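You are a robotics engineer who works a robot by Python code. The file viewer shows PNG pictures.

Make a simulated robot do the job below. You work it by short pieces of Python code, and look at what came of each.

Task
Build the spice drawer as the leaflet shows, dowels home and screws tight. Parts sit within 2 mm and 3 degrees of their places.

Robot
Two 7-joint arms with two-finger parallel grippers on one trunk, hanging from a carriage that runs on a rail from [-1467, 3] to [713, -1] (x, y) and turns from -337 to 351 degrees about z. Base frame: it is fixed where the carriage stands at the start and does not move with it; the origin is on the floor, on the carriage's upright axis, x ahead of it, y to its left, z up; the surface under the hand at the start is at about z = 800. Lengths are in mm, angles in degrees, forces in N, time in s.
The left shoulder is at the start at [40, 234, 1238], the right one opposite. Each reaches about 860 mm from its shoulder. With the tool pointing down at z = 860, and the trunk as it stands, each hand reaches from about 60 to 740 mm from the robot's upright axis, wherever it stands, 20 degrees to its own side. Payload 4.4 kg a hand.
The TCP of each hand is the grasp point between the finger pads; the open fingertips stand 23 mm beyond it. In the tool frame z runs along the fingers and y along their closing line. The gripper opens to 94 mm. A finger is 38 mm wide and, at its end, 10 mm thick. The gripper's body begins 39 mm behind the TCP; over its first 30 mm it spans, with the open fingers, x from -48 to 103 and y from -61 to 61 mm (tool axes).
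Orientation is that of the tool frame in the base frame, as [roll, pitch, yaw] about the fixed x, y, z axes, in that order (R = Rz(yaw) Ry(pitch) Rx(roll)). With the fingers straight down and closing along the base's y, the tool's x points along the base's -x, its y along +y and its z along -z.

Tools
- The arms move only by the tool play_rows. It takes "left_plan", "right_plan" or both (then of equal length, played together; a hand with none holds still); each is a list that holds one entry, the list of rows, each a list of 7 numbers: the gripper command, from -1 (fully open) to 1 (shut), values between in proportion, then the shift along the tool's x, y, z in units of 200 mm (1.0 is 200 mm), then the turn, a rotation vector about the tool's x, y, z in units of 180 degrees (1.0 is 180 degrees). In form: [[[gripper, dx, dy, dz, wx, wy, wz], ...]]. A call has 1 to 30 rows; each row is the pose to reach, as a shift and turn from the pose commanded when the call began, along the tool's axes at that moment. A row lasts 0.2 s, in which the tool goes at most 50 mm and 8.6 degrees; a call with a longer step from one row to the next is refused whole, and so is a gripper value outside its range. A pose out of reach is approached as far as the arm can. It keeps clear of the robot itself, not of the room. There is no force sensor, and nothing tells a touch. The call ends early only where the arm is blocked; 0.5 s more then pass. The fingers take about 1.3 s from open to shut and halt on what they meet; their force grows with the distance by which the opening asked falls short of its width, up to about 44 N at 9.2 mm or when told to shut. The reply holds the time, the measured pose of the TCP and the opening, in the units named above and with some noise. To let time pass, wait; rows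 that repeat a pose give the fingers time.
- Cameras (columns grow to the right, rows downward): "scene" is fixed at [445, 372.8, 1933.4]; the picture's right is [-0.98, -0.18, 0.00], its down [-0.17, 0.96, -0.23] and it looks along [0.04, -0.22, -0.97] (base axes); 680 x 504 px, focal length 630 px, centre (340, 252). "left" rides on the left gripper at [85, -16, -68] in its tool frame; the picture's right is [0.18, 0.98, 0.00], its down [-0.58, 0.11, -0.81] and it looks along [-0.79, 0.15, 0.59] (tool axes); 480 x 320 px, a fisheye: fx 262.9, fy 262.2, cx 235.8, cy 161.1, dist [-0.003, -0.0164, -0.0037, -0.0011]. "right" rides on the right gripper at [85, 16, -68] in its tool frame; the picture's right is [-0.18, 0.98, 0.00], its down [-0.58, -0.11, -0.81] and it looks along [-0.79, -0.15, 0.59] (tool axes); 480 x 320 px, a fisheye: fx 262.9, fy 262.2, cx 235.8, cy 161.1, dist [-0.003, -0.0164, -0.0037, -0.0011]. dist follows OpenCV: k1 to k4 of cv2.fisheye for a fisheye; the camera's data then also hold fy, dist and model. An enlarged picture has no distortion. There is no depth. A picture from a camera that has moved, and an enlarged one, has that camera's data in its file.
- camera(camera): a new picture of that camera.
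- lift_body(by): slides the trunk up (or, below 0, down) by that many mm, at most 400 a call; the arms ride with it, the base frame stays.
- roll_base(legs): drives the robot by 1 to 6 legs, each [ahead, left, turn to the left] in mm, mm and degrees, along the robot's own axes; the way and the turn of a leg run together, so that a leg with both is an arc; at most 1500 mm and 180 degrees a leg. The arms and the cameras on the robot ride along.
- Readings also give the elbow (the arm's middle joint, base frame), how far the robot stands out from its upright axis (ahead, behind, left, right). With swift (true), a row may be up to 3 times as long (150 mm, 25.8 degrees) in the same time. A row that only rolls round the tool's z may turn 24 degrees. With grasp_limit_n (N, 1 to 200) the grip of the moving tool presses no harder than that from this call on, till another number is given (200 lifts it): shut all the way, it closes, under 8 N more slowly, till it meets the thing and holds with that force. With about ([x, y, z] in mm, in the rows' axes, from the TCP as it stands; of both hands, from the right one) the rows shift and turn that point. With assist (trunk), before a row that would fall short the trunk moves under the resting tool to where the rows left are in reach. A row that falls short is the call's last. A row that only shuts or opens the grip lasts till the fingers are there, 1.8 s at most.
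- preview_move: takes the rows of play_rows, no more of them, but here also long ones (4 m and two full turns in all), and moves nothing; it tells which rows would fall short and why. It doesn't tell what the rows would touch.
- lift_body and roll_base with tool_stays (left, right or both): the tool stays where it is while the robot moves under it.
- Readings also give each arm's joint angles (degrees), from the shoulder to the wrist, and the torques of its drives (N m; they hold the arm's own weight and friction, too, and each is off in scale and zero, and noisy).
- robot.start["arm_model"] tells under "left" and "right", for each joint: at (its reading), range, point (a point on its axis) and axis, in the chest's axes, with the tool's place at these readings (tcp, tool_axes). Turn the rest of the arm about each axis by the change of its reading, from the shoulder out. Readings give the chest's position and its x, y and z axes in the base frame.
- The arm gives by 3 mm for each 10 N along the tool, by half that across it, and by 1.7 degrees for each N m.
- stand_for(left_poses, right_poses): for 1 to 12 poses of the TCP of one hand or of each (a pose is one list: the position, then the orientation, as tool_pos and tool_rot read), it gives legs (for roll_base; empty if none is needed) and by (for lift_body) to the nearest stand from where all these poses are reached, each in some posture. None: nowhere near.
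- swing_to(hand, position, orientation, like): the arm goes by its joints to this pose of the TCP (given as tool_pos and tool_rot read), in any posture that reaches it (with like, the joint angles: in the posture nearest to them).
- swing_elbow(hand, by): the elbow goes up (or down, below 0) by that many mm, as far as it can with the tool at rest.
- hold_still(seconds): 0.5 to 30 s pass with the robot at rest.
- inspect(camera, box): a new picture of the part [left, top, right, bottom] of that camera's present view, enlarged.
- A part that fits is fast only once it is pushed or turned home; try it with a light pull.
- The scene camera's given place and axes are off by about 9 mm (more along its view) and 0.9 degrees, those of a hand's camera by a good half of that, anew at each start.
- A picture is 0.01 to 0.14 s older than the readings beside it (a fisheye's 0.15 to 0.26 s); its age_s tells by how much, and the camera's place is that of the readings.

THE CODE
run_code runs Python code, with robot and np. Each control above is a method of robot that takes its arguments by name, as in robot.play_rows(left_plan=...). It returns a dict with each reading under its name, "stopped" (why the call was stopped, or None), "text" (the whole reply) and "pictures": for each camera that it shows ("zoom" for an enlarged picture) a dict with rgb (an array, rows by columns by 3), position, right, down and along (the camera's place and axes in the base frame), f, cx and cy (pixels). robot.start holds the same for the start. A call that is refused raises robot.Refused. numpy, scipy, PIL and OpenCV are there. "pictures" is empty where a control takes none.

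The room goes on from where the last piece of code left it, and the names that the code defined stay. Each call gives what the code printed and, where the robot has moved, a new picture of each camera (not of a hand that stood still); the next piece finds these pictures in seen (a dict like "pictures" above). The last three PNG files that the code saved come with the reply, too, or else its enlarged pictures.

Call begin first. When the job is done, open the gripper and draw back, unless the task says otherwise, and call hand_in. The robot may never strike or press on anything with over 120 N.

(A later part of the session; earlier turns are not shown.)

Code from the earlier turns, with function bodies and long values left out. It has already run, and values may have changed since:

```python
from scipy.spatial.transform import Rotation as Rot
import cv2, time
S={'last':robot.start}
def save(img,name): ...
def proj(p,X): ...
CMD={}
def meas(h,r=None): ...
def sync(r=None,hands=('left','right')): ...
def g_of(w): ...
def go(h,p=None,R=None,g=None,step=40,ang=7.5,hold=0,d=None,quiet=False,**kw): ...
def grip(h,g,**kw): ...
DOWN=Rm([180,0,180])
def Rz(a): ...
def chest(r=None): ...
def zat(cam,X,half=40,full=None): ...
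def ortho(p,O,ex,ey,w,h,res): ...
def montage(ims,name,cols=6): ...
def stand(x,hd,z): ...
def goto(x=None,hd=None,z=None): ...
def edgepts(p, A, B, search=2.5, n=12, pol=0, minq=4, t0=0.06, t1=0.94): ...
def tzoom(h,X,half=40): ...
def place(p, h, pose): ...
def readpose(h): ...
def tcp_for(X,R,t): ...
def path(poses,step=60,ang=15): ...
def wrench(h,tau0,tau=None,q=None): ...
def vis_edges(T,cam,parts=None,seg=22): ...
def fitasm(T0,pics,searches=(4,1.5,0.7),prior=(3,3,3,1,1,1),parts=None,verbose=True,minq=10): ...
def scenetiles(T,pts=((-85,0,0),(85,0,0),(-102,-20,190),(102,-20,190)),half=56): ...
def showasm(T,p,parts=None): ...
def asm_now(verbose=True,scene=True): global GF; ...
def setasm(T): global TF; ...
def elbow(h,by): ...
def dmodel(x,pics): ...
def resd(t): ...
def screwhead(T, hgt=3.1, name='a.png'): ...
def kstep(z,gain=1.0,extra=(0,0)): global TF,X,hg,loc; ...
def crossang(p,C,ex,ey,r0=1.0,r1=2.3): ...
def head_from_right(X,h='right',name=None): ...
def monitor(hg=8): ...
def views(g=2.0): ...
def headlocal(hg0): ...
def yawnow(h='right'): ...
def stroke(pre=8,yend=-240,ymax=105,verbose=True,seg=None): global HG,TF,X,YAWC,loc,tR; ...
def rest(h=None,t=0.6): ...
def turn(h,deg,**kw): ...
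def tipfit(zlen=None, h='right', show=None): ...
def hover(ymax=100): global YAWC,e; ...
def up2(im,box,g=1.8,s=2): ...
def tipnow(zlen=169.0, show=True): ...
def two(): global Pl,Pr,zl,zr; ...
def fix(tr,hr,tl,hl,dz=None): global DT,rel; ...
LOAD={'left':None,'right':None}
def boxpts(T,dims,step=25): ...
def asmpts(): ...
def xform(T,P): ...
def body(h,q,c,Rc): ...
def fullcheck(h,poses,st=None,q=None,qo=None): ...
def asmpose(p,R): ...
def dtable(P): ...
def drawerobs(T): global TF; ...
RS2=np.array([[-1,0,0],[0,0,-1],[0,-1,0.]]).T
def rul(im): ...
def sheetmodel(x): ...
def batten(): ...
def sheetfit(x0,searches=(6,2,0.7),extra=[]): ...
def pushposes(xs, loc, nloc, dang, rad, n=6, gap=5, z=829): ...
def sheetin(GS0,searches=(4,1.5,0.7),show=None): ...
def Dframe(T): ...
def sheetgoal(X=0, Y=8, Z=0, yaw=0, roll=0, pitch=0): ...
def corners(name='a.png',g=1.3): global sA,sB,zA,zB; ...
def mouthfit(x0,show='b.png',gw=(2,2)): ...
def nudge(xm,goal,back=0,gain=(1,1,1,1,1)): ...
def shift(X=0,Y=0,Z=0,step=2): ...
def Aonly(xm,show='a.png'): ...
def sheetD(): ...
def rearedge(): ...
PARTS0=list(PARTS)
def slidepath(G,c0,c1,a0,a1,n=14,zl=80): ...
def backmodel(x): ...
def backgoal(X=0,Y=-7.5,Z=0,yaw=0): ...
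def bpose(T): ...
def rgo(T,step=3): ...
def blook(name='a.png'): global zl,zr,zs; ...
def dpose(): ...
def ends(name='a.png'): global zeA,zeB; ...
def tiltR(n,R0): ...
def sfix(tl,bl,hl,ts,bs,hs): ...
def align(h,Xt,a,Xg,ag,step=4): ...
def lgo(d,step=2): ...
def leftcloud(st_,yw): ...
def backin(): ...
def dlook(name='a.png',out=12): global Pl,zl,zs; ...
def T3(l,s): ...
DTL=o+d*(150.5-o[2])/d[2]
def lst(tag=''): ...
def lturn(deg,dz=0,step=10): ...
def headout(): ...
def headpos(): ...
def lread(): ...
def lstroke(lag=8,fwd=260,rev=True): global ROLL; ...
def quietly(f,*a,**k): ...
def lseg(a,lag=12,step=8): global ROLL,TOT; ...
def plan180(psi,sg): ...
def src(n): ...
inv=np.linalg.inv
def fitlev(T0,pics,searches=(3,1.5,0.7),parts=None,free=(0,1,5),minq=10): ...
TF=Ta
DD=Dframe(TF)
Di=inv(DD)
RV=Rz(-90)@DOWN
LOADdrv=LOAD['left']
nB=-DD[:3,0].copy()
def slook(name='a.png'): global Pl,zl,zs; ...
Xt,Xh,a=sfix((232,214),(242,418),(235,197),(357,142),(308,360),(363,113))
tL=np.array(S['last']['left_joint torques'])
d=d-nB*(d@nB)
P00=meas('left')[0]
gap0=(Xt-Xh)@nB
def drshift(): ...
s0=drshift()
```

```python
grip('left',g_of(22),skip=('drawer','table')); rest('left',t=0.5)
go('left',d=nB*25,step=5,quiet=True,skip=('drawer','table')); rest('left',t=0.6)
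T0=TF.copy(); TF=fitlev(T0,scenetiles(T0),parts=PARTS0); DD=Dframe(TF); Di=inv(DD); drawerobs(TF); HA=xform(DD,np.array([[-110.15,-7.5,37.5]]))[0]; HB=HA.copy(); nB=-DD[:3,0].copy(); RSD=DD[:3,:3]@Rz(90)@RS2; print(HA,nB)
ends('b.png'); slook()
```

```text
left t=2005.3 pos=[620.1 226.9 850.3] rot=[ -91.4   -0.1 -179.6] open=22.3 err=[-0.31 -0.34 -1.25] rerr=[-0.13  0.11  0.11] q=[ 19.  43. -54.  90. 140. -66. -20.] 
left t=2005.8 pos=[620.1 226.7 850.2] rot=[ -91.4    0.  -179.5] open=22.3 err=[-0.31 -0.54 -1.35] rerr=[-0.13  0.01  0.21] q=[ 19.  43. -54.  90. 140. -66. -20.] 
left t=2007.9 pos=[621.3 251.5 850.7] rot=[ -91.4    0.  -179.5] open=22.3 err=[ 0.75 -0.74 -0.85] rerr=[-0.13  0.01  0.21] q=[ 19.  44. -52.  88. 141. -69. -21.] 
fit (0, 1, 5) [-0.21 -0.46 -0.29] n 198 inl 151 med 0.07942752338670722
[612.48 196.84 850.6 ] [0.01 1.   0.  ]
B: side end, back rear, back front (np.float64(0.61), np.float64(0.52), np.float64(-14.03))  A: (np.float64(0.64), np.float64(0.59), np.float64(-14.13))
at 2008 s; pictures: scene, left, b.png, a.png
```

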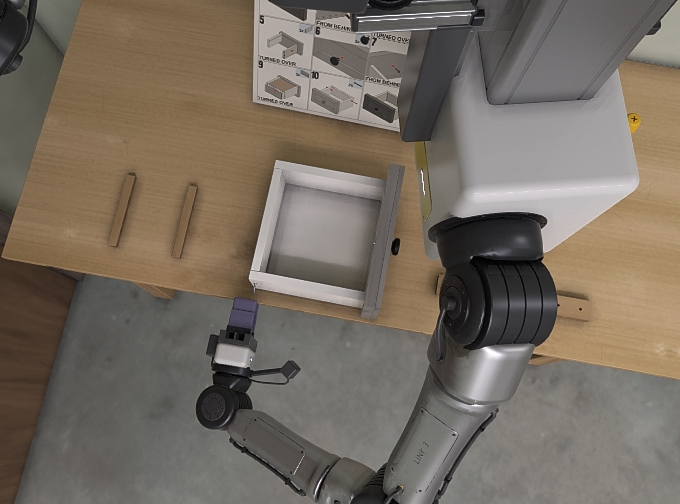

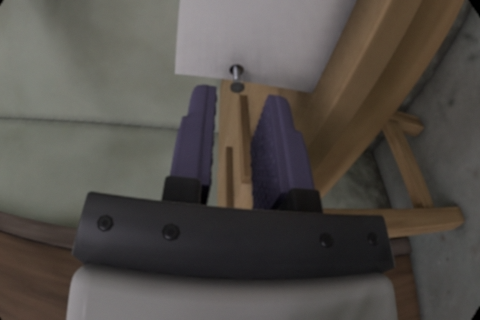

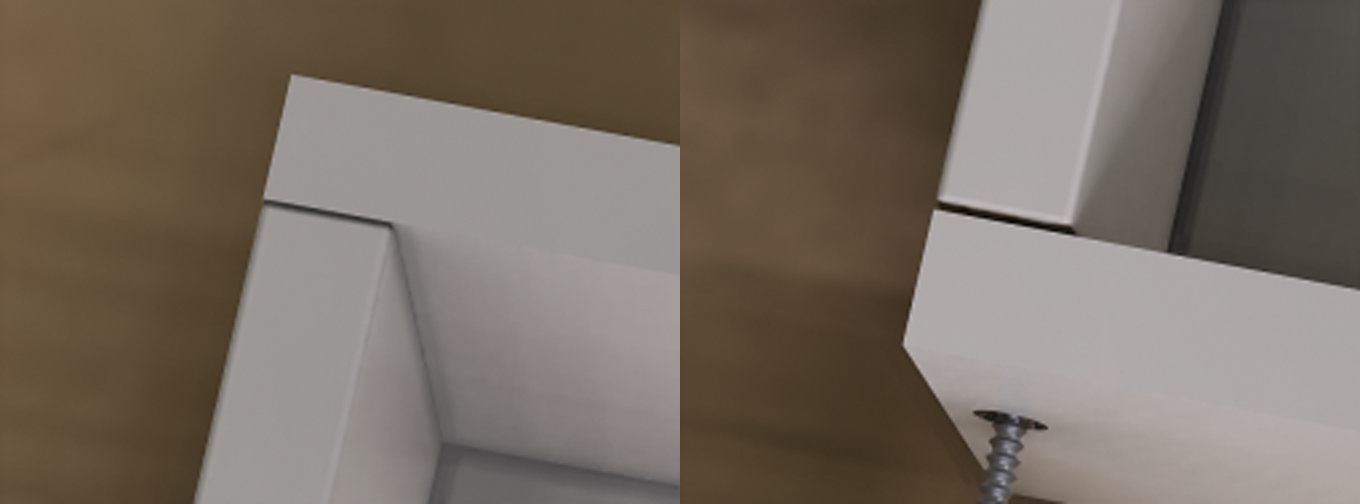

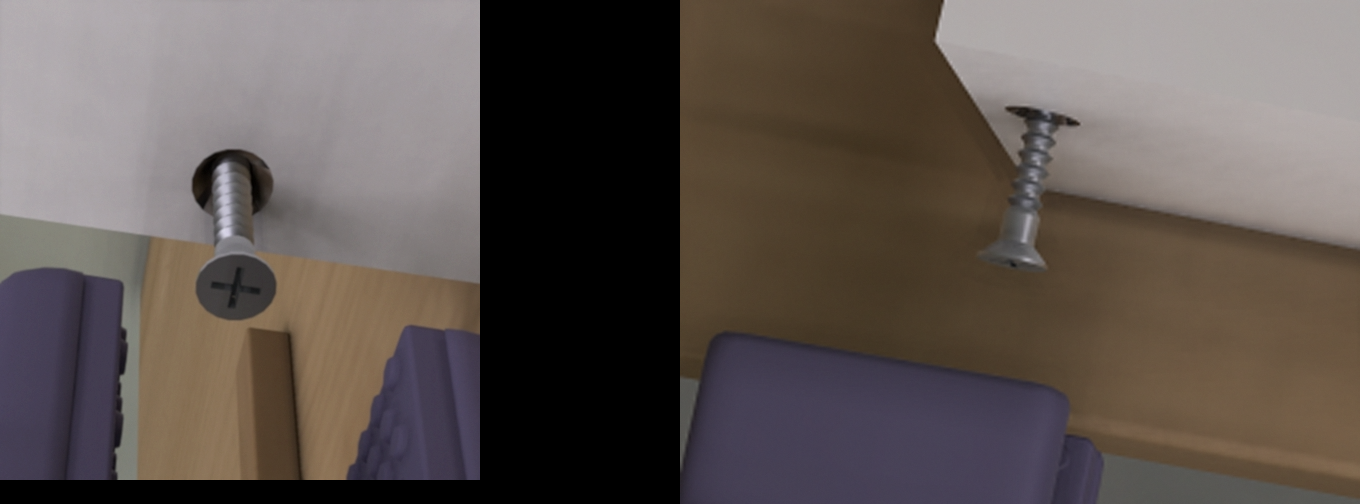

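```python
Hd=T3((236,286),(332,262)); Hh=T3((232,185),(363,116)); HOFF=Hd-Hh; print('head-hole',HOFF)
ps=path([CMD['left'],(np.array([620,420,880.]),RSD),(np.array([590,420,930.]),Rz(15)@DOWN)]); o=fullcheck('left',ps); print(o); assert o['err']<1 and o['marg']>5
go('left',d=nB*40,quiet=True,step=20,skip=('drawer',)); go('left',[620,420,880.],RSD,quiet=True); go('left',[590,420,930.],Rz(15)@DOWN,g=g_of(50),quiet=True); rest(t=0.5)
goto(-190,2,1400); sync()
ps=path([CMD['left'],(np.array([150,20,1090.]),RV),(np.array([125.3,-157,1060.]),RV)]); o=fullcheck('left',ps); print(o); assert o['err']<1 and o['marg']>3
go('left',[150,20,1090.],RV,quiet=True); go('left',[125.3,-157,1050.],RV,quiet=True,skip=('drivers',)); rest('left',t=0.7)
Pl=readpose('left'); DT=np.array([124.3,-154.4,994.3]); zl=place(tzoom('left',Pl[1].T@(DT-Pl[0]),40),'left',Pl); zs=zat('scene',DT,half=24)
print(proj(zl,DT),proj(zs,DT))
montage([np.clip(zl['rgb']*1.4,0,255).astype(np.uint8),zs['rgb']],'a.png')
```

```text
head-hole [-0.13 16.45  0.07]
{'err': np.float64(0.2), 'marg': 15, 'q': array([ 44.,  69., -65., 123.,  67., -83.,  53.]), 'hand-table': 32, 'hand-drawer': 32}
stand [-195.5, 0.3, 2.1] [-194.3, 0.4, 1399.7]
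{'err': np.float64(0.0), 'marg': 15, 'q': array([ 56.,  -7., -89.,  95.,  56., -98.,   8.]), 'hand-drivers': 22}
left t=2027.2 pos=[ 124.8 -157.3 1050.2] rot=[180.    0.1  90.1] open=50.2 err=[-0.5 -0.3  0.2] rerr=[-0.1 -0.   0.1] q=[ 55.  -7. -89.  95.  55. -97.   7.] 
[238.12 257.09] [340.17 245.29]
at 2027 s; pictures: scene, right, left, a.png
```

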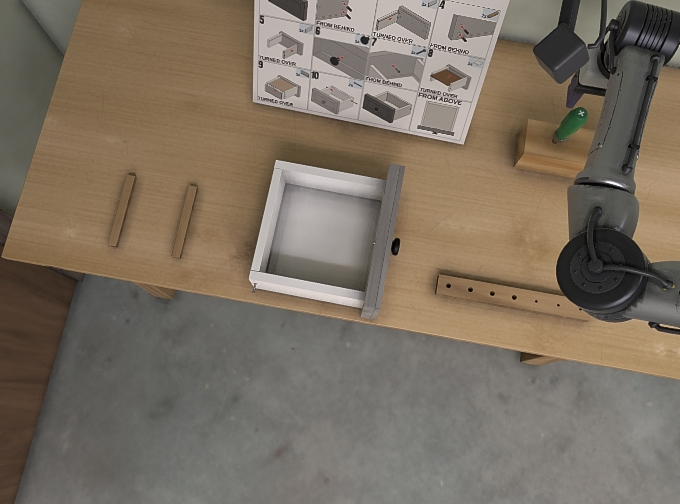

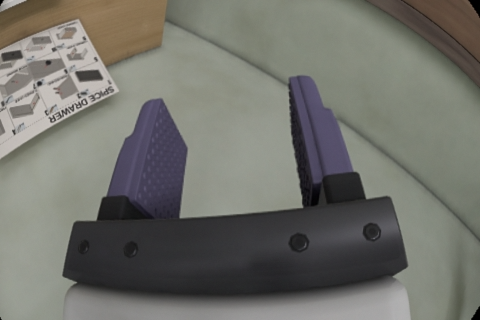

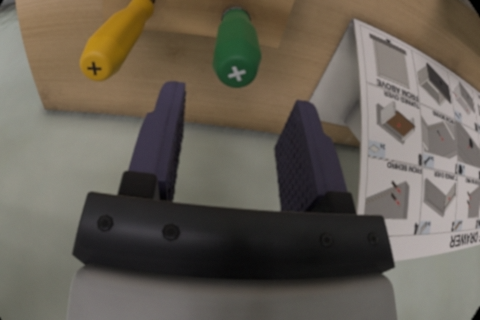

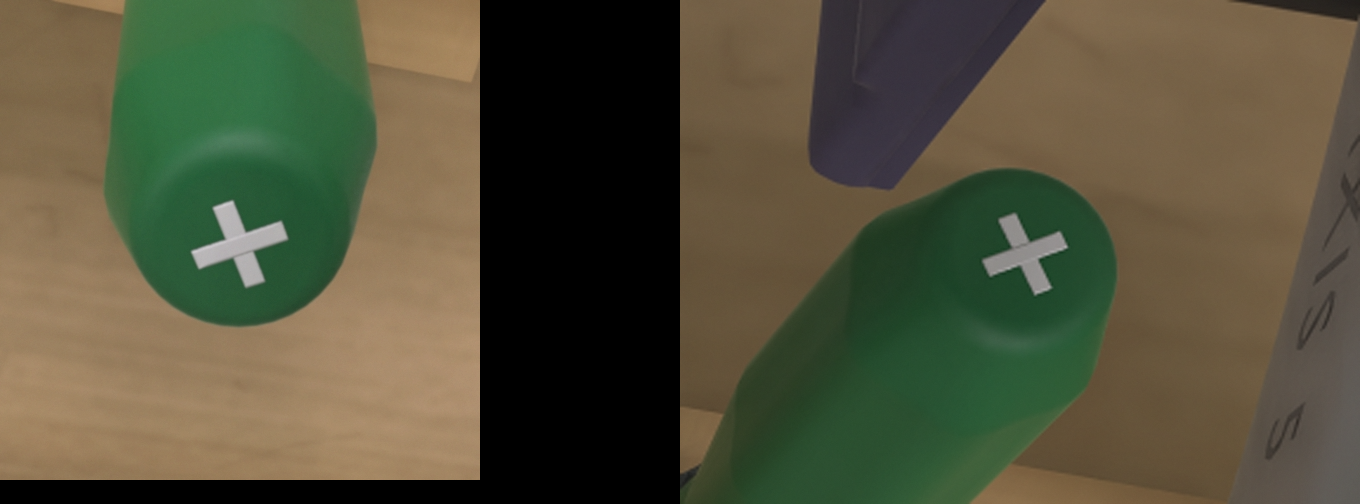

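```python
DT=T3((239,245),(345,254)); print(DT)
ax=DT-np.array([125.3,-157.6,870.]); ax/=np.linalg.norm(ax); RGd=tiltR(ax,RV); print(ax)
go('left',DT+ax*20,RGd,step=15,quiet=True,skip=('drivers',)); rest('left',t=0.5)
go('left',DT-ax*30,RGd,step=10,quiet=True,skip=('drivers',)); rest('left',t=0.5); tL=np.array(S['last']['left_joint torques'])
go('left',DT-ax*38.5,RGd,step=2,quiet=True,skip=('drivers',)); rest('left',t=0.6); print(wrench('left',tL)[0])
p,R=meas('left'); print('top in tool',R.T@(DT-p))
```

```text
[ 123.98 -152.73  995.01]
[-0.01  0.04  1.  ]
left t=2028.8 pos=[ 124.4 -151.8 1014.4] rot=[179.6   2.1  90. ] open=50.2 err=[ 0.63  0.15 -0.59] rerr=[0.13 0.2  0.  ] q=[ 52.  -5. -91.  94.  52. -92.   6.] 
left t=2031.1 pos=[ 125.7 -155.1  964.9] rot=[179.6   2.2  90. ] open=50.2 err=[ 1.4  -1.2  -0.13] rerr=[0.03 0.2  0.  ] q=[ 50.  -6. -95.  87.  49. -86.   3.] 
left t=2033.0 pos=[ 125.6 -155.2  956.6] rot=[179.6   2.2  90. ] open=50.2 err=[ 1.21 -0.97  0.06] rerr=[0.03 0.2  0.  ] q=[ 49.  -6. -95.  86.  49. -85.   3.] 
[-0.22 -1.86 -2.98]
top in tool [  1.    -1.35 -38.49]
at 2033 s; pictures: scene, left
```

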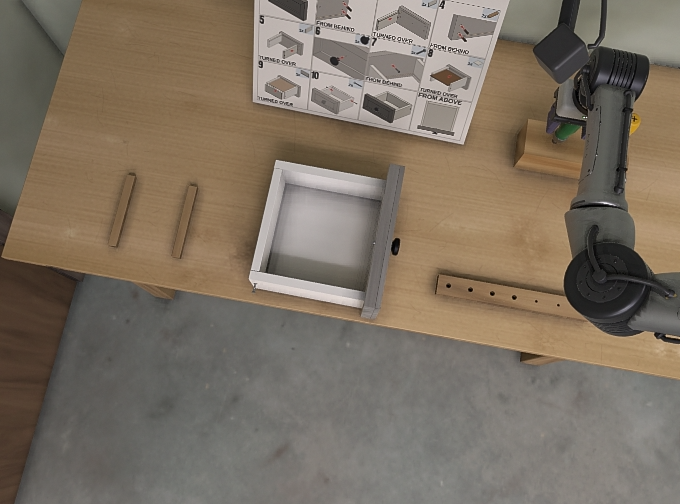

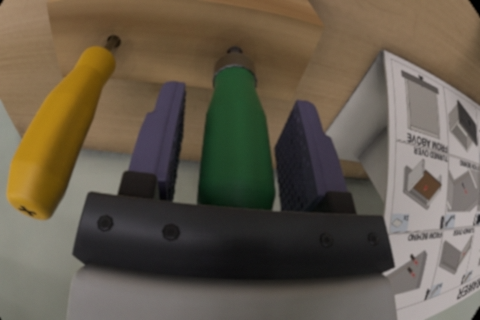

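```python
go('left',d=[-1.3,1.1,3],step=3,quiet=True,skip=('drivers',)); go('left',d=[0,0,-4.2],step=2,quiet=True,skip=('drivers',)); rest('left',t=0.6)
p,R=meas('left'); print('top in tool',R.T@(DT-p),wrench('left',tL)[0])
grip('left',1.0,grasp_limit_n=200,skip=('drivers',)); rest('left',t=0.6)
LOAD['left']=LOADdrv
go('left',d=ax*80,step=10,skip=('drivers',)); rest('left',t=0.6)
Pl=readpose('left'); zl=place(tzoom('left',DTL+[0,0,-4],20),'left',Pl); zs=zat('scene',Pl[0]+Pl[1]@DTL,half=24)
print('pred tip',proj(zl,Pl[0]+Pl[1]@DTL),proj(zs,Pl[0]+Pl[1]@DTL))
montage([np.clip(zl['rgb']*1.4,0,255).astype(np.uint8),zs['rgb']],'a.png')
```

```text
left t=2035.3 pos=[ 125.1 -154.5  957.1] rot=[179.6   2.2  90. ] open=50.2 err=[ 2.01 -1.37  1.76] rerr=[0.03 0.2  0.  ] q=[ 49.  -6. -95.  86.  49. -85.   3.] 
top in tool [  0.32  -0.85 -37.96] [-0.29 -1.88 -5.75]
left t=2036.2 pos=[ 125.2 -154.6  957.1] rot=[179.6   2.3  89.9] open=26.7 err=[ 2.11 -1.47  1.76] rerr=[-0.07  0.2  -0.1 ] q=[ 49.  -6. -95.  86.  49. -85.   3.] 
left t=2036.8 pos=[ 125.2 -154.5  957.1] rot=[179.6   2.3  89.9] open=26.7 err=[ 2.11 -1.37  1.76] rerr=[-0.07  0.2  -0.1 ] q=[ 49.  -6. -95.  86.  49. -85.   3.] 
left t=2038.8 pos=[ 122.5 -149.2 1034.7] rot=[179.7   2.3  90. ] open=26.7 err=[ 0.26  0.81 -0.58] rerr=[-0.07  0.3  -0.  ] q=[ 53.  -5. -90.  96.  53. -94.   7.] 
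left t=2039.4 pos=[ 122.6 -149.1 1034.3] rot=[179.5   2.2  89.9] open=26.7 err=[ 0.36  0.91 -0.98] rerr=[ 0.03  0.1  -0.09] q=[ 53.  -5. -90.  96.  53. -94.   7.] 
pred tip [242.  231.6] [336.67 251.24]
at 2039 s; pictures: scene, left, a.png
```

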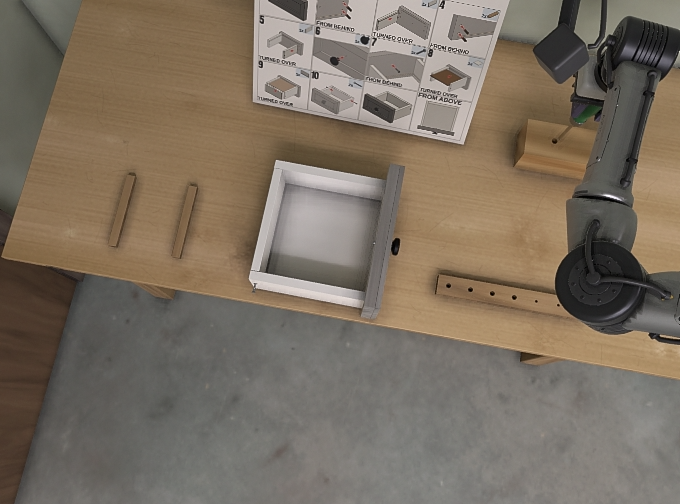

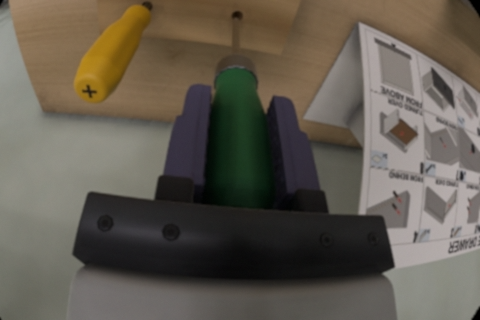

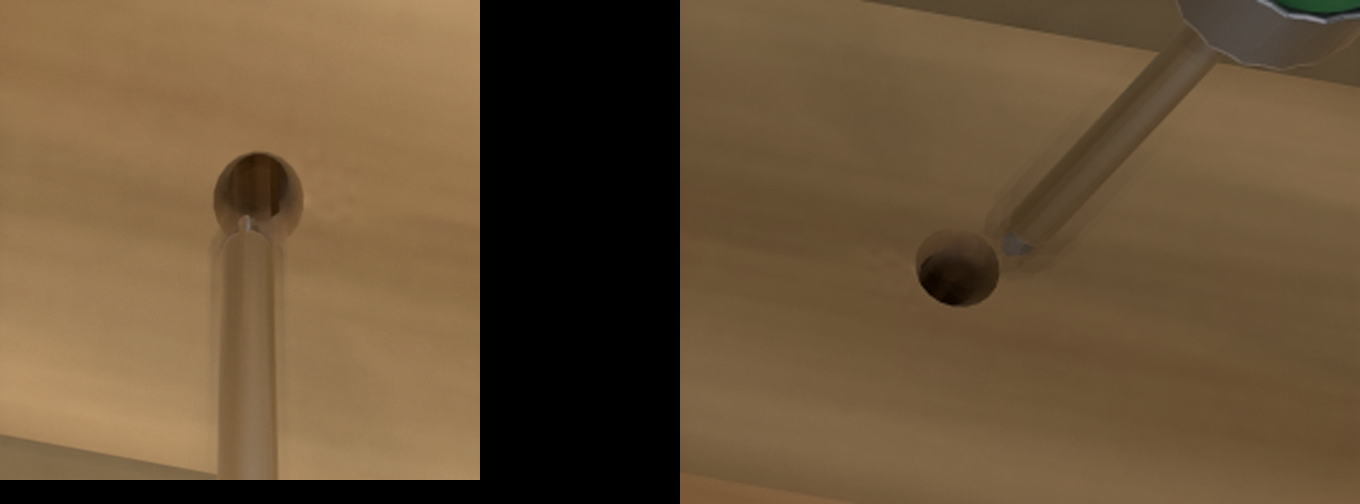

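```python
Xt=T3((246,222),(332,250)); print('tip in tool',Pl[1].T@(Xt-Pl[0]))
DTL=np.array([1.2,-0.0,151.0])
pm=np.array([230,360,1170.]); Rm_=Rz(30)@DOWN
ps=path([CMD['left'],(CMD['left'][0]+[0,0,50],RV),(np.array([150,20,1110.]),RV),(np.array([200,300,1120.]),Rz(0)@DOWN),(pm,Rm_)]); o=fullcheck('left',ps); print(o)
c0,Rc0=chest()
for st in [(300,15,1250),(310,15,1250)]:
    c1,Rc1=stand(*st); p1=c1+Rc1@Rc0.T@(pm-c0); R1=Rc1@Rc0.T@Rm_
    for pw in ([612,480,930.],[612,450,900.]):
        ps2=path([(p1,R1),(np.array(pw),RSD),(tcp_for(HA+nB*50,RSD,DTL),RSD),(tcp_for(HA+nB*20,RSD,DTL),RSD)])
        print(st,p1,pw,fullcheck('left',ps2,st=st,q=o['q']))
```

```text
tip in tool [  1.44  -0.03 151.1 ]
{'err': np.float64(0.0), 'marg': 12, 'q': array([ 50.,  64., -52., 118.,  76., -98.,  75.]), 'hand-drivers': 0, 'load-drivers': 0}
(300, 15, 1250) [ 632.27  444.6  1020.1 ] [612, 480, 930.0] {'err': np.float64(0.2), 'marg': 12, 'q': array([ 20.,  45., -42.,  73., 141., -90., -23.]), 'load-table': 52, 'load-drawer': 21}
(300, 15, 1250) [ 632.27  444.6  1020.1 ] [612, 450, 900.0] {'err': np.float64(0.2), 'marg': 15, 'q': array([ 20.,  45., -42.,  73., 141., -90., -23.]), 'load-table': 52, 'load-drawer': 21}
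(310, 15, 1250) [ 642.27  444.6  1020.1 ] [612, 480, 930.0] {'err': np.float64(0.2), 'marg': 13, 'q': array([ 19.,  47., -43.,  74., 142., -89., -24.]), 'load-table': 52, 'load-drawer': 21}
(310, 15, 1250) [ 642.27  444.6  1020.1 ] [612, 450, 900.0] {'err': np.float64(0.2), 'marg': 16, 'q': array([ 18.,  46., -42.,  74., 142., -90., -23.]), 'load-table': 52, 'load-drawer': 21}
at 2039 s; pictures: none, as the robot has not moved
```

```python
DTL=np.array([1.3,-0.1,151.0])
go('left',CMD['left'][0]+[0,0,50],RV,quiet=True,skip=('drivers',)); go('left',[150,20,1110.],RV,quiet=True,skip=('drivers',)); go('left',[200,300,1120.],Rz(0)@DOWN,quiet=True); go('left',pm,Rm_,quiet=True); rest(t=0.5)
goto(315,15,1250); sync()
ps2=path([CMD['left'],(np.array([612,450,900.]),RSD),(tcp_for(HA+nB*45,RSD,DTL),RSD)]); o=fullcheck('left',ps2); print(o); assert o['err']<1 and o['marg']>5 and o.get('load-drawer',99)>30
go('left',[612,450,900.],RSD,quiet=True); go('left',tcp_for(HA+nB*45,RSD,DTL),RSD,step=20); rest('left',t=0.5)
print(S['last']['left_elbow'])
XG=xform(DD,np.array([[0,-7.5,57.]]))[0]; RR=DD[:3,:3]@Rz(90)@RV; print(XG,np.round(RR,2))
ps=path([CMD['right'],(XG+[30,0,200],RR),(XG+[0,0,60],RR),(XG,RR)]); print(fullcheck('right',ps))
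```

```text
stand [323.4, -0.7, 14.7] [322.1, -1.3, 1252.5]
{'err': np.float64(0.1), 'marg': 12, 'q': array([ 22.,  51., -51.,  72., 148., -90., -29.]), 'load-table': 57, 'load-drawer': 46}
left t=2059.2 pos=[614.9 393.4 849.6] rot=[-90.1  -0.3 179.6] open=26.7 err=[-0.96  0.59 -0.9 ] rerr=[0.1  0.3  0.21] q=[ 21.  51. -50.  73. 148. -90. -28.] 
left t=2059.7 pos=[615.  393.5 849.8] rot=[-90.1  -0.2 179.6] open=26.7 err=[-0.86  0.69 -0.7 ] rerr=[0.1  0.2  0.21] q=[ 21.  51. -50.  73. 148. -90. -28.] 
[337.4, 531.0, 1022.6]
[611.31  86.69 870.1 ] [[ 0.01  1.    0.  ]
 [ 1.   -0.01 -0.  ]
 [ 0.    0.   -1.  ]]
{'err': np.float64(0.1), 'marg': 13, 'q': array([  93.,   -1., -134.,  117., -110.,   50.,   49.]), 'hand-table': 47, 'hand-drawer': 20}
at 2060 s; pictures: scene, right, left
```

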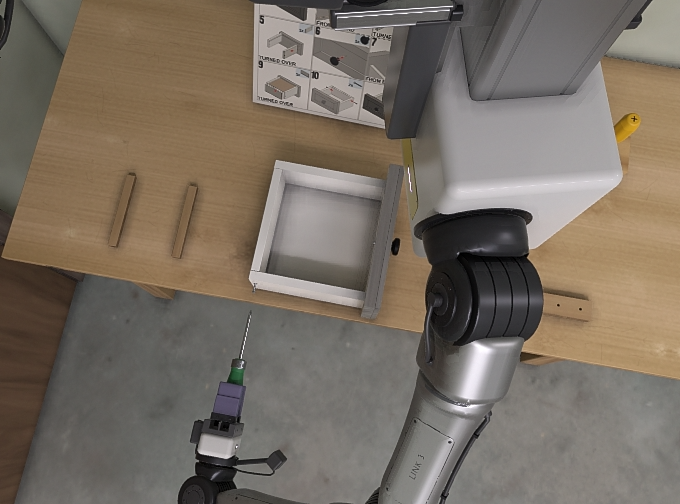

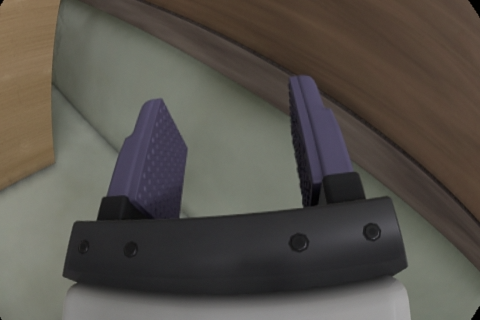

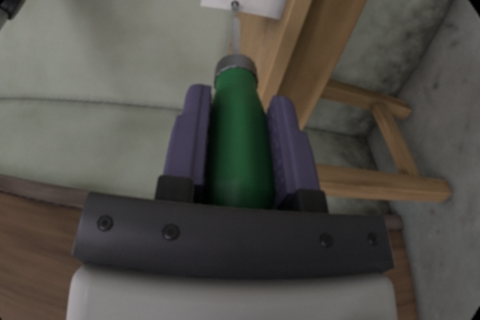

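```python
elbow('left',-50)
ps=path([CMD['right'],(XG+[30,0,200],RR),(XG+[0,0,60],RR),(XG,RR)]); o=fullcheck('right',ps); print(o); assert o['err']<1 and o['marg']>5 and not any(k.startswith('arm') or k.startswith('other') for k in o)
go('right',XG+[30,0,200],RR,g=g_of(40),quiet=True); go('right',XG+[0,0,45],RR,step=25,quiet=True,skip=('drawer',)); rest('right',t=0.6)
print(S['last']['right_elbow'])
Pr=readpose('right'); zr=place(tzoom('right',[0,0,30],70),'right',Pr)
im=np.ascontiguousarray(zr['rgb'].copy())
for Y in (0.6,-14.1):
    for X in np.arange(-60,61,10):
        u,v=proj(zr,xform(DD,np.array([[X,Y,72.2]]))[0]); cv2.circle(im,(int(u),int(v)),2,(255,0,0),-1)
save(im,'a.png')
```

```text
elbow None [322.5, 484.2, 972.1] [11.1, 41.4, -24.5, 72.5, 131.9, -98.9, -18.1]
{'err': np.float64(0.1), 'marg': 13, 'q': array([  93.,   -1., -134.,  117., -111.,   50.,   50.]), 'hand-table': 47, 'hand-drawer': 20}
right t=2066.9 pos=[612.2  88.6 915.1] rot=[-179.9    0.3   89.4] open=39.6 err=[0.89 1.91 0.  ] rerr=[-0.3   0.1   0.01] q=[  99.    0. -130.  121. -105.   52.   48.] 
[777.9, -105.6, 1287.9]
at 2067 s; pictures: scene, right, a.png
```

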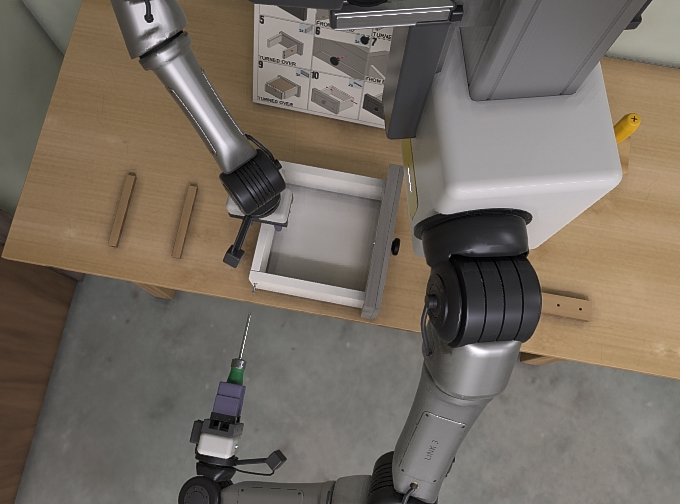

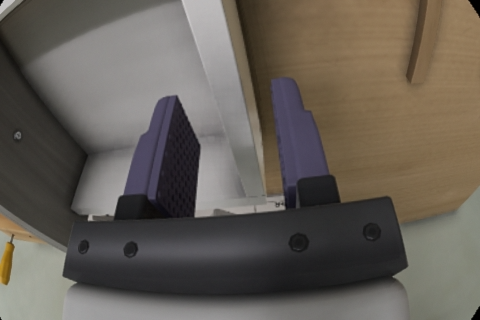

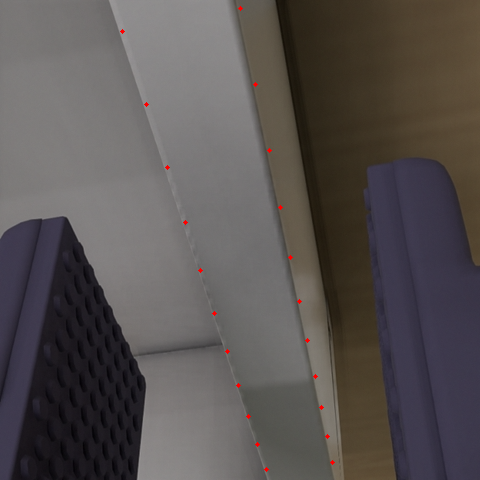

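```python
go('right',XG+[0,-1,0],RR,step=10,quiet=True,skip=('drawer',)); rest('right',t=0.6)
grip('right',1.0,grasp_limit_n=200,skip=('drawer',)); rest('right',t=0.6); tR=np.array(S['last']['right_joint torques'])
go('right',d=[0,0,-7],step=2,quiet=True,skip=('drawer',)); rest('right',t=0.6); print('F',wrench('right',tR)[0])
T0=TF.copy(); TF=fitlev(T0,scenetiles(T0),parts=PARTS0); DD=Dframe(TF); Di=inv(DD); drawerobs(TF); HA=xform(DD,np.array([[-110.15,-7.5,37.5]]))[0]; HB=HA.copy(); nB=-DD[:3,0].copy(); RSD=DD[:3,:3]@Rz(90)@RS2; print(HA,nB)
def lst(tag=''):
    p,R=meas('left'); F=wrench('left',tL)[0]; e=np.degrees(Rot.from_matrix(CMD['left'][1].T@R).as_rotvec())
    print(tag,'tip-hole',np.round(p+R@DTL-HA,1),'lag',np.round(p-CMD['left'][0],1),'F',np.round(F,1),'rollerr',round(e[2],1),'t7',S['last']['left_joint torques'][6],'q7',S['last']['left_joint angles'][6],'open',S['last']['left_opening'])
def headpos():
    z=zat('scene',HA+nB*8,half=20); im,a,b=ortho(z,HA+nB*10,nB,DD[:3,1],40,20,0.1); return np.clip(im*1.2,0,255).astype(np.uint8)
def dlook(name='a.png',out=12):
    global zl,zs,Pl
    Pl=readpose('left'); zl=place(tzoom('left',DTL+[0,0,4],20),'left',Pl); zs=zat('scene',HA+nB*out,half=24)
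    if name: montage([np.clip(zl['rgb']*1.2,0,255).astype(np.uint8),zs['rgb']],name)
go('left',tcp_for(HA+nB*23,RSD,DTL),RSD,step=6,quiet=True,skip=('drawer','table')); rest('left',t=0.7); tL=np.array(S['last']['left_joint torques']); lst(); dlook(out=16)
```

```text
right t=2068.9 pos=[611.9  87.2 871.1] rot=[-179.9    0.3   89.3] open=39.6 err=[0.59 1.51 1.  ] rerr=[-0.3   0.1  -0.09] q=[  90.    2. -131.  117. -111.   54.   47.] 
right t=2069.9 pos=[611.5  87.2 871.2] rot=[-179.7    0.3   89.4] open=14.8 err=[0.19 1.51 1.1 ] rerr=[-0.3   0.3   0.01] q=[  90.    2. -131.  117. -111.   54.   47.] 
right t=2070.5 pos=[611.6  87.1 871.1] rot=[-179.7    0.3   89.4] open=14.8 err=[0.29 1.41 1.  ] rerr=[-0.3   0.3   0.01] q=[  90.    2. -131.  117. -111.   54.   47.] 
right t=2072.2 pos=[611.5  87.3 870.9] rot=[-179.8    0.3   89.4] open=14.8 err=[0.19 1.61 7.8 ] rerr=[-0.3   0.2   0.01] q=[  88.    4. -129.  117. -112.   57.   46.] 
F [  0.89  -0.88 -16.29]
fit (0, 1, 5) [0.28 0.01 0.05] n 206 inl 164 med 0.09375212959186285
[612.67 197.01 850.6 ] [0.01 1.   0.  ]
left t=2074.6 pos=[616.9 370.6 850.7] rot=[-89.6   0.1 179.1] open=26.7 err=[ 1.23 -0.39  0.2 ] rerr=[-0.4  -0.09 -0.34] q=[ 10.  40. -24.  76. 131. -97. -17.] 
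 tip-hole [ 0.6 22.6  1.3] lag [ 1.2 -0.4  0.2] F [0. 0. 0.] rollerr 0.1 t7 0.0 q7 -16.8 open 26.7
at 2075 s; pictures: scene, right, left, a.png
```

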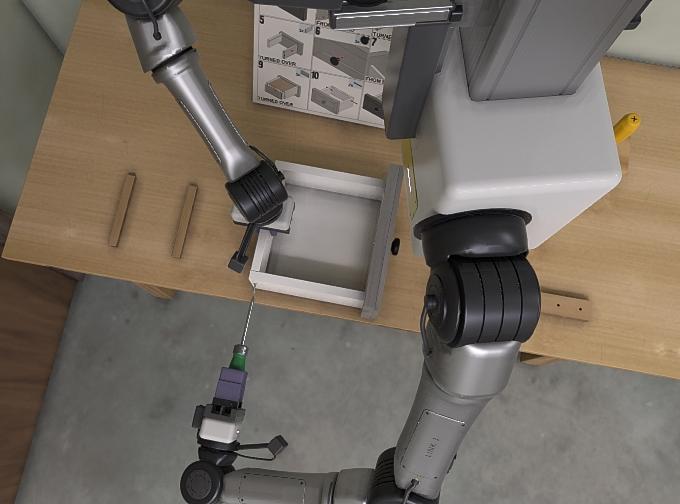

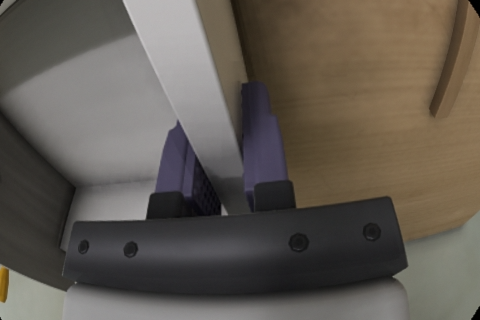

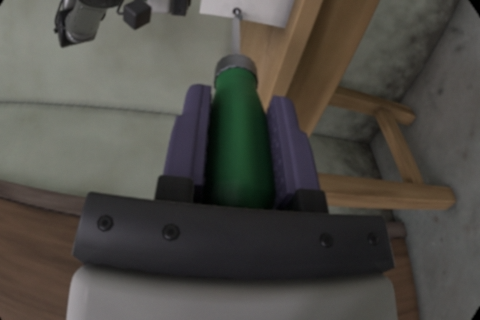

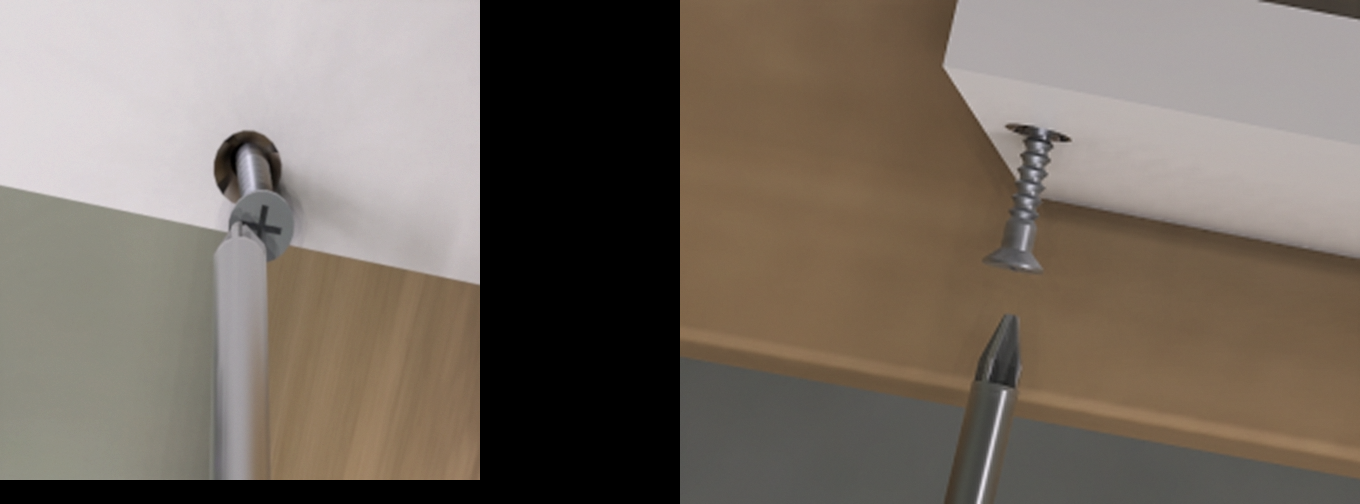

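```python
Xt=T3((239,233),(331,316)); Xd=T3((262,226),(333,266)); Xh=T3((248,167),(358,133)); print('tip',Xt,'head',Xd,'hole',Xh,'head-hole',Xd-Xh,'tip-head',Xt-Xd,'tip in tool',Pl[1].T@(Xt-Pl[0]))
lgo(Xd+nB*1.5-Xt); lst(); dlook(out=16)
```

```text
tip [611.73 220.37 852.15] head [613.14 213.73 849.19] hole [613.28 197.05 850.83] head-hole [-0.14 16.67 -1.64] tip-head [-1.41  6.64  2.96] tip in tool [  2.47  -0.07 150.24]
left t=2076.3 pos=[617.5 366.5 847.5] rot=[-89.6   0.1 179.1] open=26.7 err=[ 0.4   0.65 -0.04] rerr=[-0.4  -0.09 -0.34] q=[ 10.  40. -25.  76. 131. -96. -17.] 
 tip-hole [ 1.2 18.5 -1.9] lag [ 0.4  0.7 -0. ] F [-0.1  0.  -0.1] rollerr 0.1 t7 -0.01 q7 -16.9 open 26.7
at 2076 s; pictures: scene, left, a.png
```

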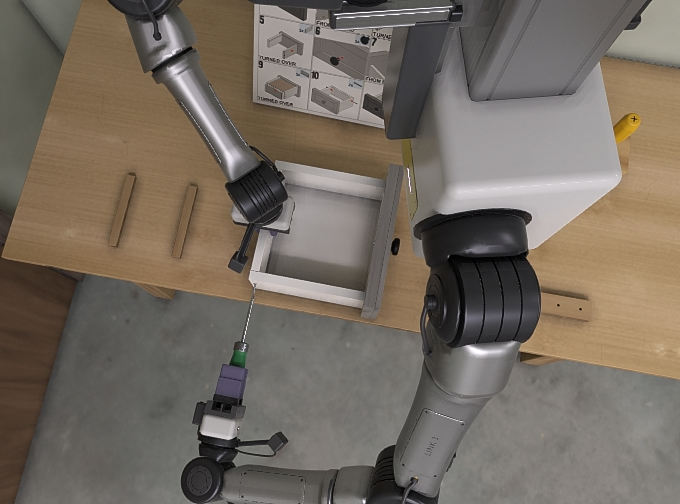

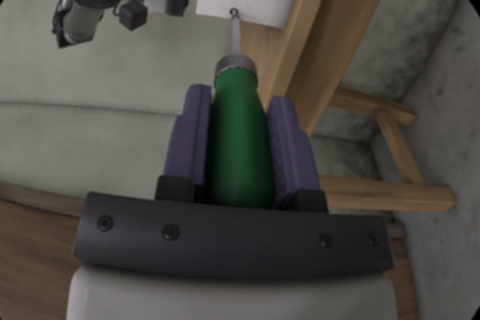

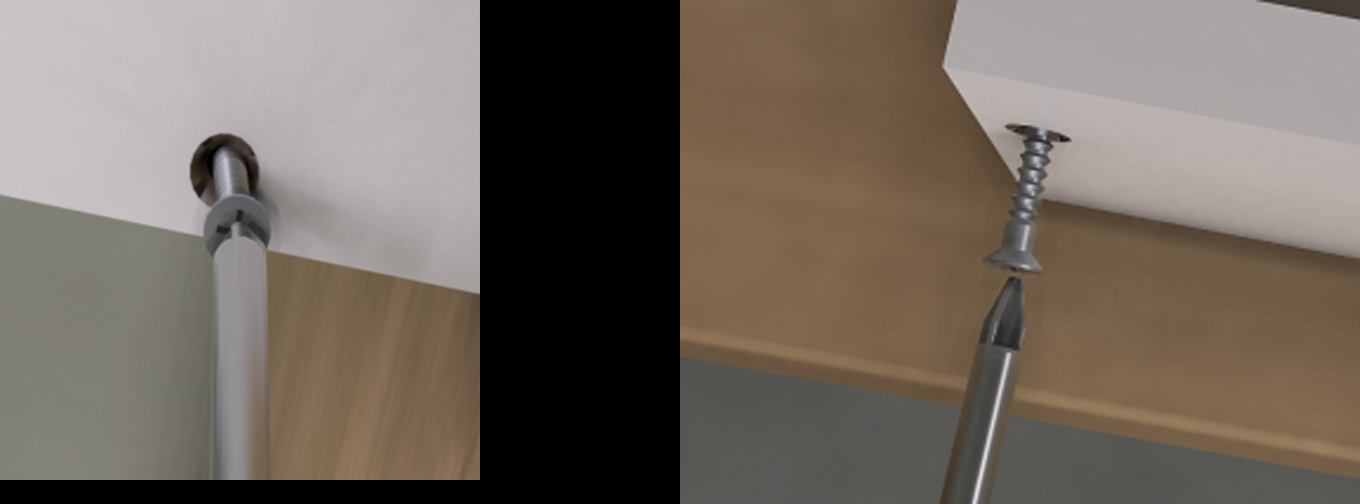

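```python
lgo(-nB*4.5+[0.3,0,0]); lst('in')
lgo(-nB*2+[0,0,1.7]); lst('up'); dlook(out=16)
```

```text
left t=2077.9 pos=[618.  362.8 848.2] rot=[-89.6   0.  179. ] open=26.7 err=[0.65 1.45 0.66] rerr=[-0.4   0.01 -0.44] q=[ 10.  40. -25.  76. 131. -96. -17.] 
in tip-hole [ 1.4 14.8 -1.2] lag [0.6 1.5 0.7] F [ 0.1 -5.2 -0.6] rollerr -0.0 t7 -0.03 q7 -16.7 open 26.7
left t=2079.3 pos=[617.  363.2 848.9] rot=[-89.8   0.  179.1] open=26.7 err=[-0.33  3.85 -0.34] rerr=[-0.2   0.   -0.34] q=[ 10.  40. -25.  77. 130. -96. -16.] 
up tip-hole [ 0.7 15.2 -1.1] lag [-0.3  3.9 -0.3] F [ 1.3 -6.4 -1. ] rollerr -0.0 t7 -0.03 q7 -16.4 open 26.7
at 2079 s; pictures: scene, a.png
```

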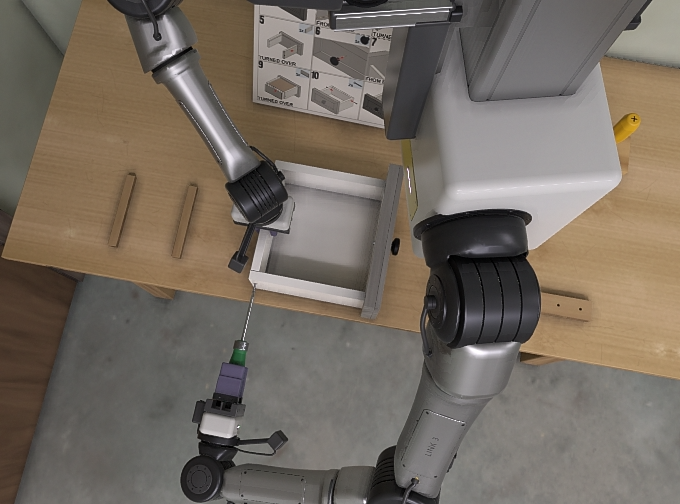

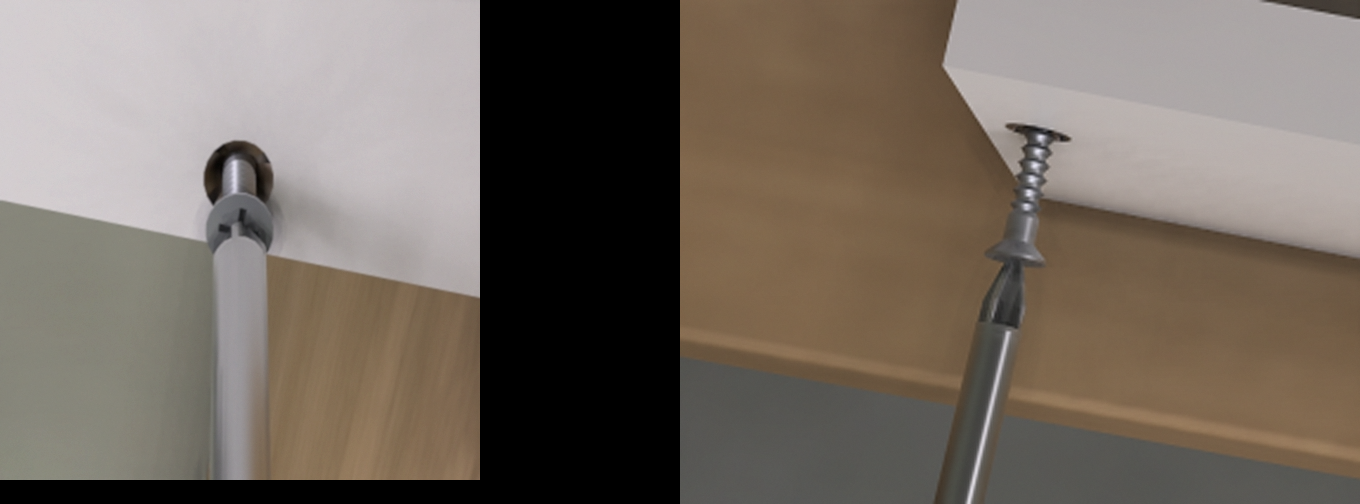

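```python
ROLL=0
lturn(65,dz=0.5,step=8); ROLL+=65; lst('65'); dlook(out=16)
```

```text
left t=2082.2 pos=[617.6 360.8 850.4] rot=[-89.2  64.7 179.7] open=26.7 err=[ 0.93  1.95 -0.08] rerr=[-0.34  0.3  -0.46] q=[   6.   33.  -13.   77.  122. -102.  -76.] 
65 tip-hole [ 1.6 12.8 -0.4] lag [ 0.9  1.9 -0.1] F [ -1.9 -10.5  -0.3] rollerr -0.3 t7 -0.11 q7 -76.4 open 26.7
at 2082 s; pictures: scene, left, a.png
```

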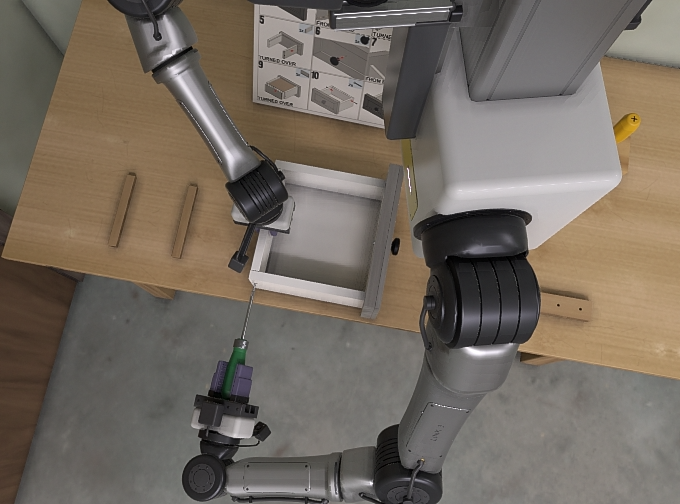

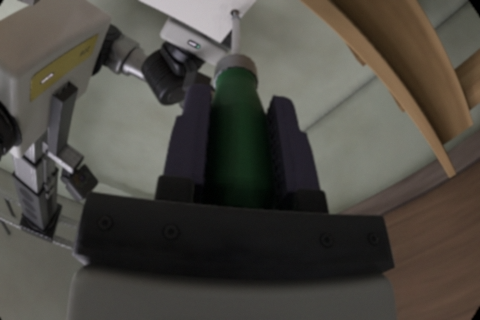

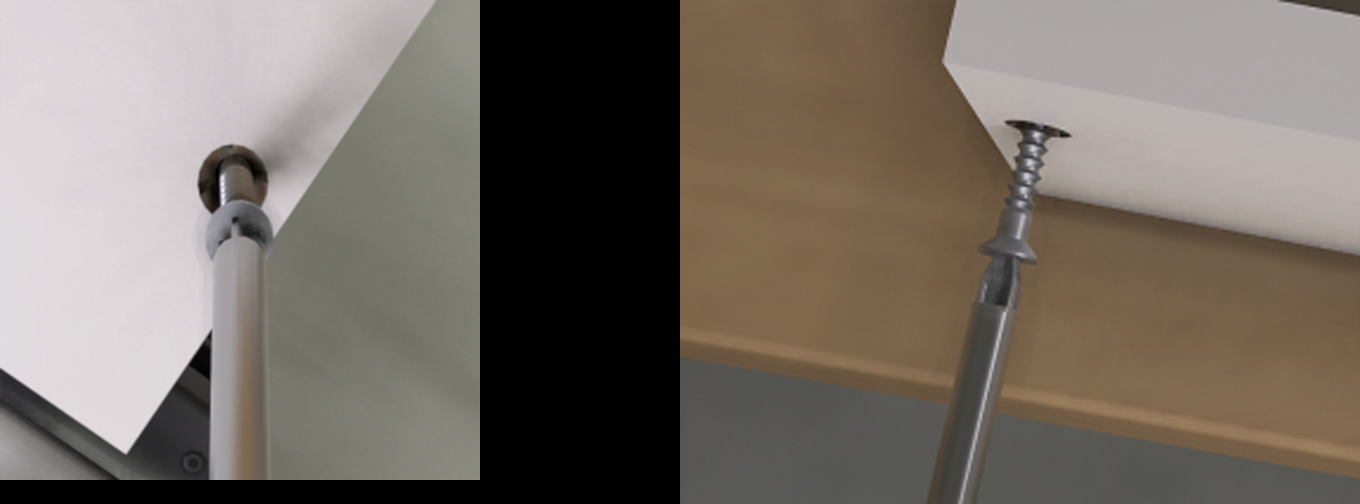

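```python
lgo(-nB*3+[-0.7,0,0.2]); lst()
ims=[]
for k in range(3):
    im,r=quietly(lstroke,7); ims.append(im); print(k,np.round(r,2),'R',np.round(meas('right')[0]-CMD['right'][0],1))
montage(ims,'a.png',cols=3)
```

```text
left t=2083.5 pos=[616.  361.4 851.8] rot=[-89.8  64.8 179.5] open=26.7 err=[0.06 5.55 1.12] rerr=[-0.08  0.2  -0.12] q=[   6.   33.  -13.   78.  122. -101.  -76.] 
 tip-hole [ 0.9 13.4  0.3] lag [0.1 5.5 1.1] F [ -1.1 -13.4  -0.5] rollerr -0.2 t7 -0.09 q7 -76.2 open 26.7
fwd tip-hole [ 1.  11.7 -1.3] lag [ 0.4  5.3 -0.6] F [ -1.7 -15.6  -0.4] rollerr 0.1 t7 -0.08 q7 -140.3 open 26.7
0 [11.7   5.32  0.04] R [ 1.3 -1.   5.7]
fwd tip-hole [ 0.8 10.6 -1.2] lag [-0.6  5.5 -0.7] F [ -2.4 -18.1  -0.2] rollerr 0.1 t7 -0.14 q7 -139.2 open 26.7
1 [10.59  5.51  0.1 ] R [ 1.2 -1.2  5.7]
fwd tip-hole [0.6 9.2 0.7] lag [-0.2  7.   1.3] F [ -0.8 -21.4  -0.6] rollerr -0.3 t7 -0.25 q7 -138.9 open 26.7
2 [9.2  7.01 0.21] R [ 0.7 -2.8  6.3]
at 2108 s; pictures: scene, left, a.png
```

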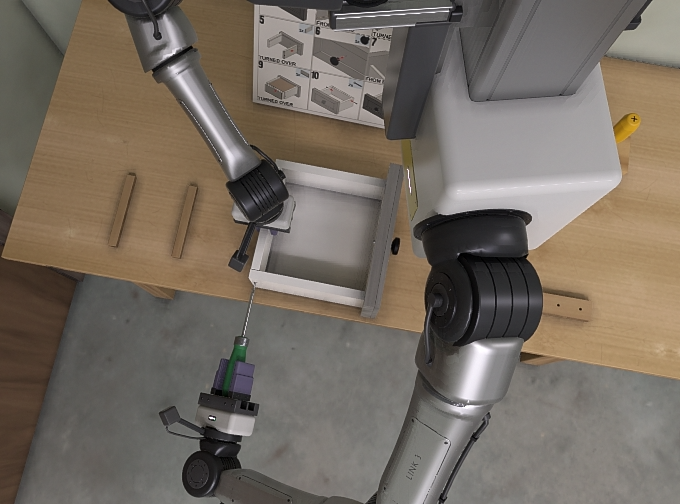

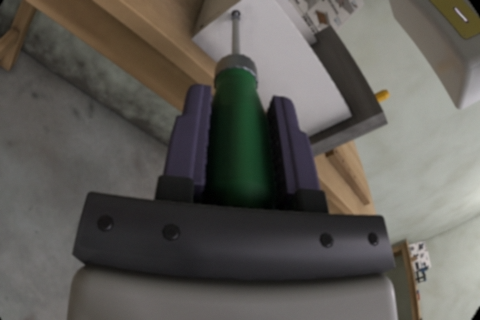

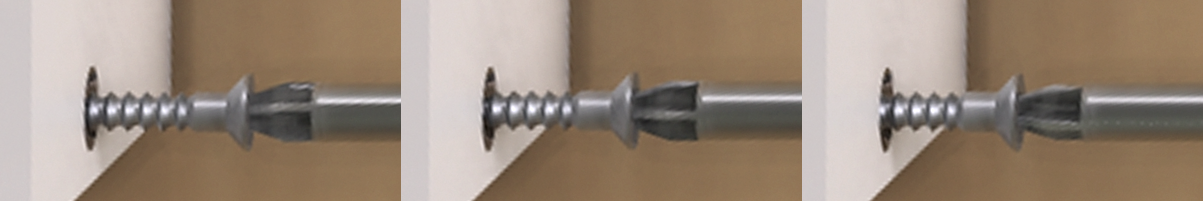

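```python
go('right',d=[0,2,-1],step=2,quiet=True,skip=('drawer',)); rest(t=0.5)
def refit():
    global TF,DD,Di,HA,HB,nB
    T0=TF.copy(); TF=fitlev(T0,scenetiles(T0),parts=PARTS0); DD=Dframe(TF); Di=inv(DD); drawerobs(TF); HA=xform(DD,np.array([[-110.15,-7.5,37.5]]))[0]; HB=HA.copy(); nB=-DD[:3,0].copy(); print('HA',HA,'n',np.round(nB,4))
refit()
ims=[]
for k in range(5):
    im,r=quietly(lstroke,8.5); ims.append(im); print(k,np.round(r,2),'R',np.round(meas('right')[0]-CMD['right'][0],1))
    if r[2]>0.55: break
montage(ims,'a.png',cols=3)
```

```text
fit (0, 1, 5) [-0.02 -1.09 -0.27] n 205 inl 163 med 0.08463442682929312
HA [613.16 194.99 850.6 ] n [ 0.01  1.   -0.  ]
fwd tip-hole [ 0.1  9.8 -0.3] lag [-0.3  9.1  0.6] F [ -1.4 -26.   -0.4] rollerr -0.1 t7 -0.12 q7 -139.1 open 26.7
0 [9.81 9.05 0.08] R [ 0.7 -4.9  7.3]
fwd tip-hole [0.3 8.1 0.5] lag [0.3 8.7 1.2] F [ -0.2 -24.4  -1.3] rollerr -0.2 t7 -0.22 q7 -139.3 open 26.7
1 [8.11 8.66 0.18] R [ 0.8 -4.9  7.3]
fwd tip-hole [-0.   7.  -0.5] lag [-0.6  8.9  0.2] F [ -2.5 -25.8  -0.4] rollerr -0.3 t7 -0.23 q7 -138.8 open 26.7
2 [7.01 8.85 0.19] R [ 0.8 -4.9  7.3]
fwd tip-hole [0.1 5.3 0.5] lag [-0.1  8.5  1.1] F [ -2.2 -25.6   0.8] rollerr -0.3 t7 -0.17 q7 -138.9 open 26.7
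3 [5.31 8.46 0.13] R [ 0.8 -4.9  7.3]
fwd tip-hole [-0.5  4.5  0.4] lag [-0.6  9.   1.3] F [ -0.7 -24.5  -1.5] rollerr -0.3 t7 -0.25 q7 -139.3 open 26.7
4 [4.5  8.95 0.21] R [ 0.8 -4.9  7.3]
at 2152 s; pictures: scene, left, a.png
```

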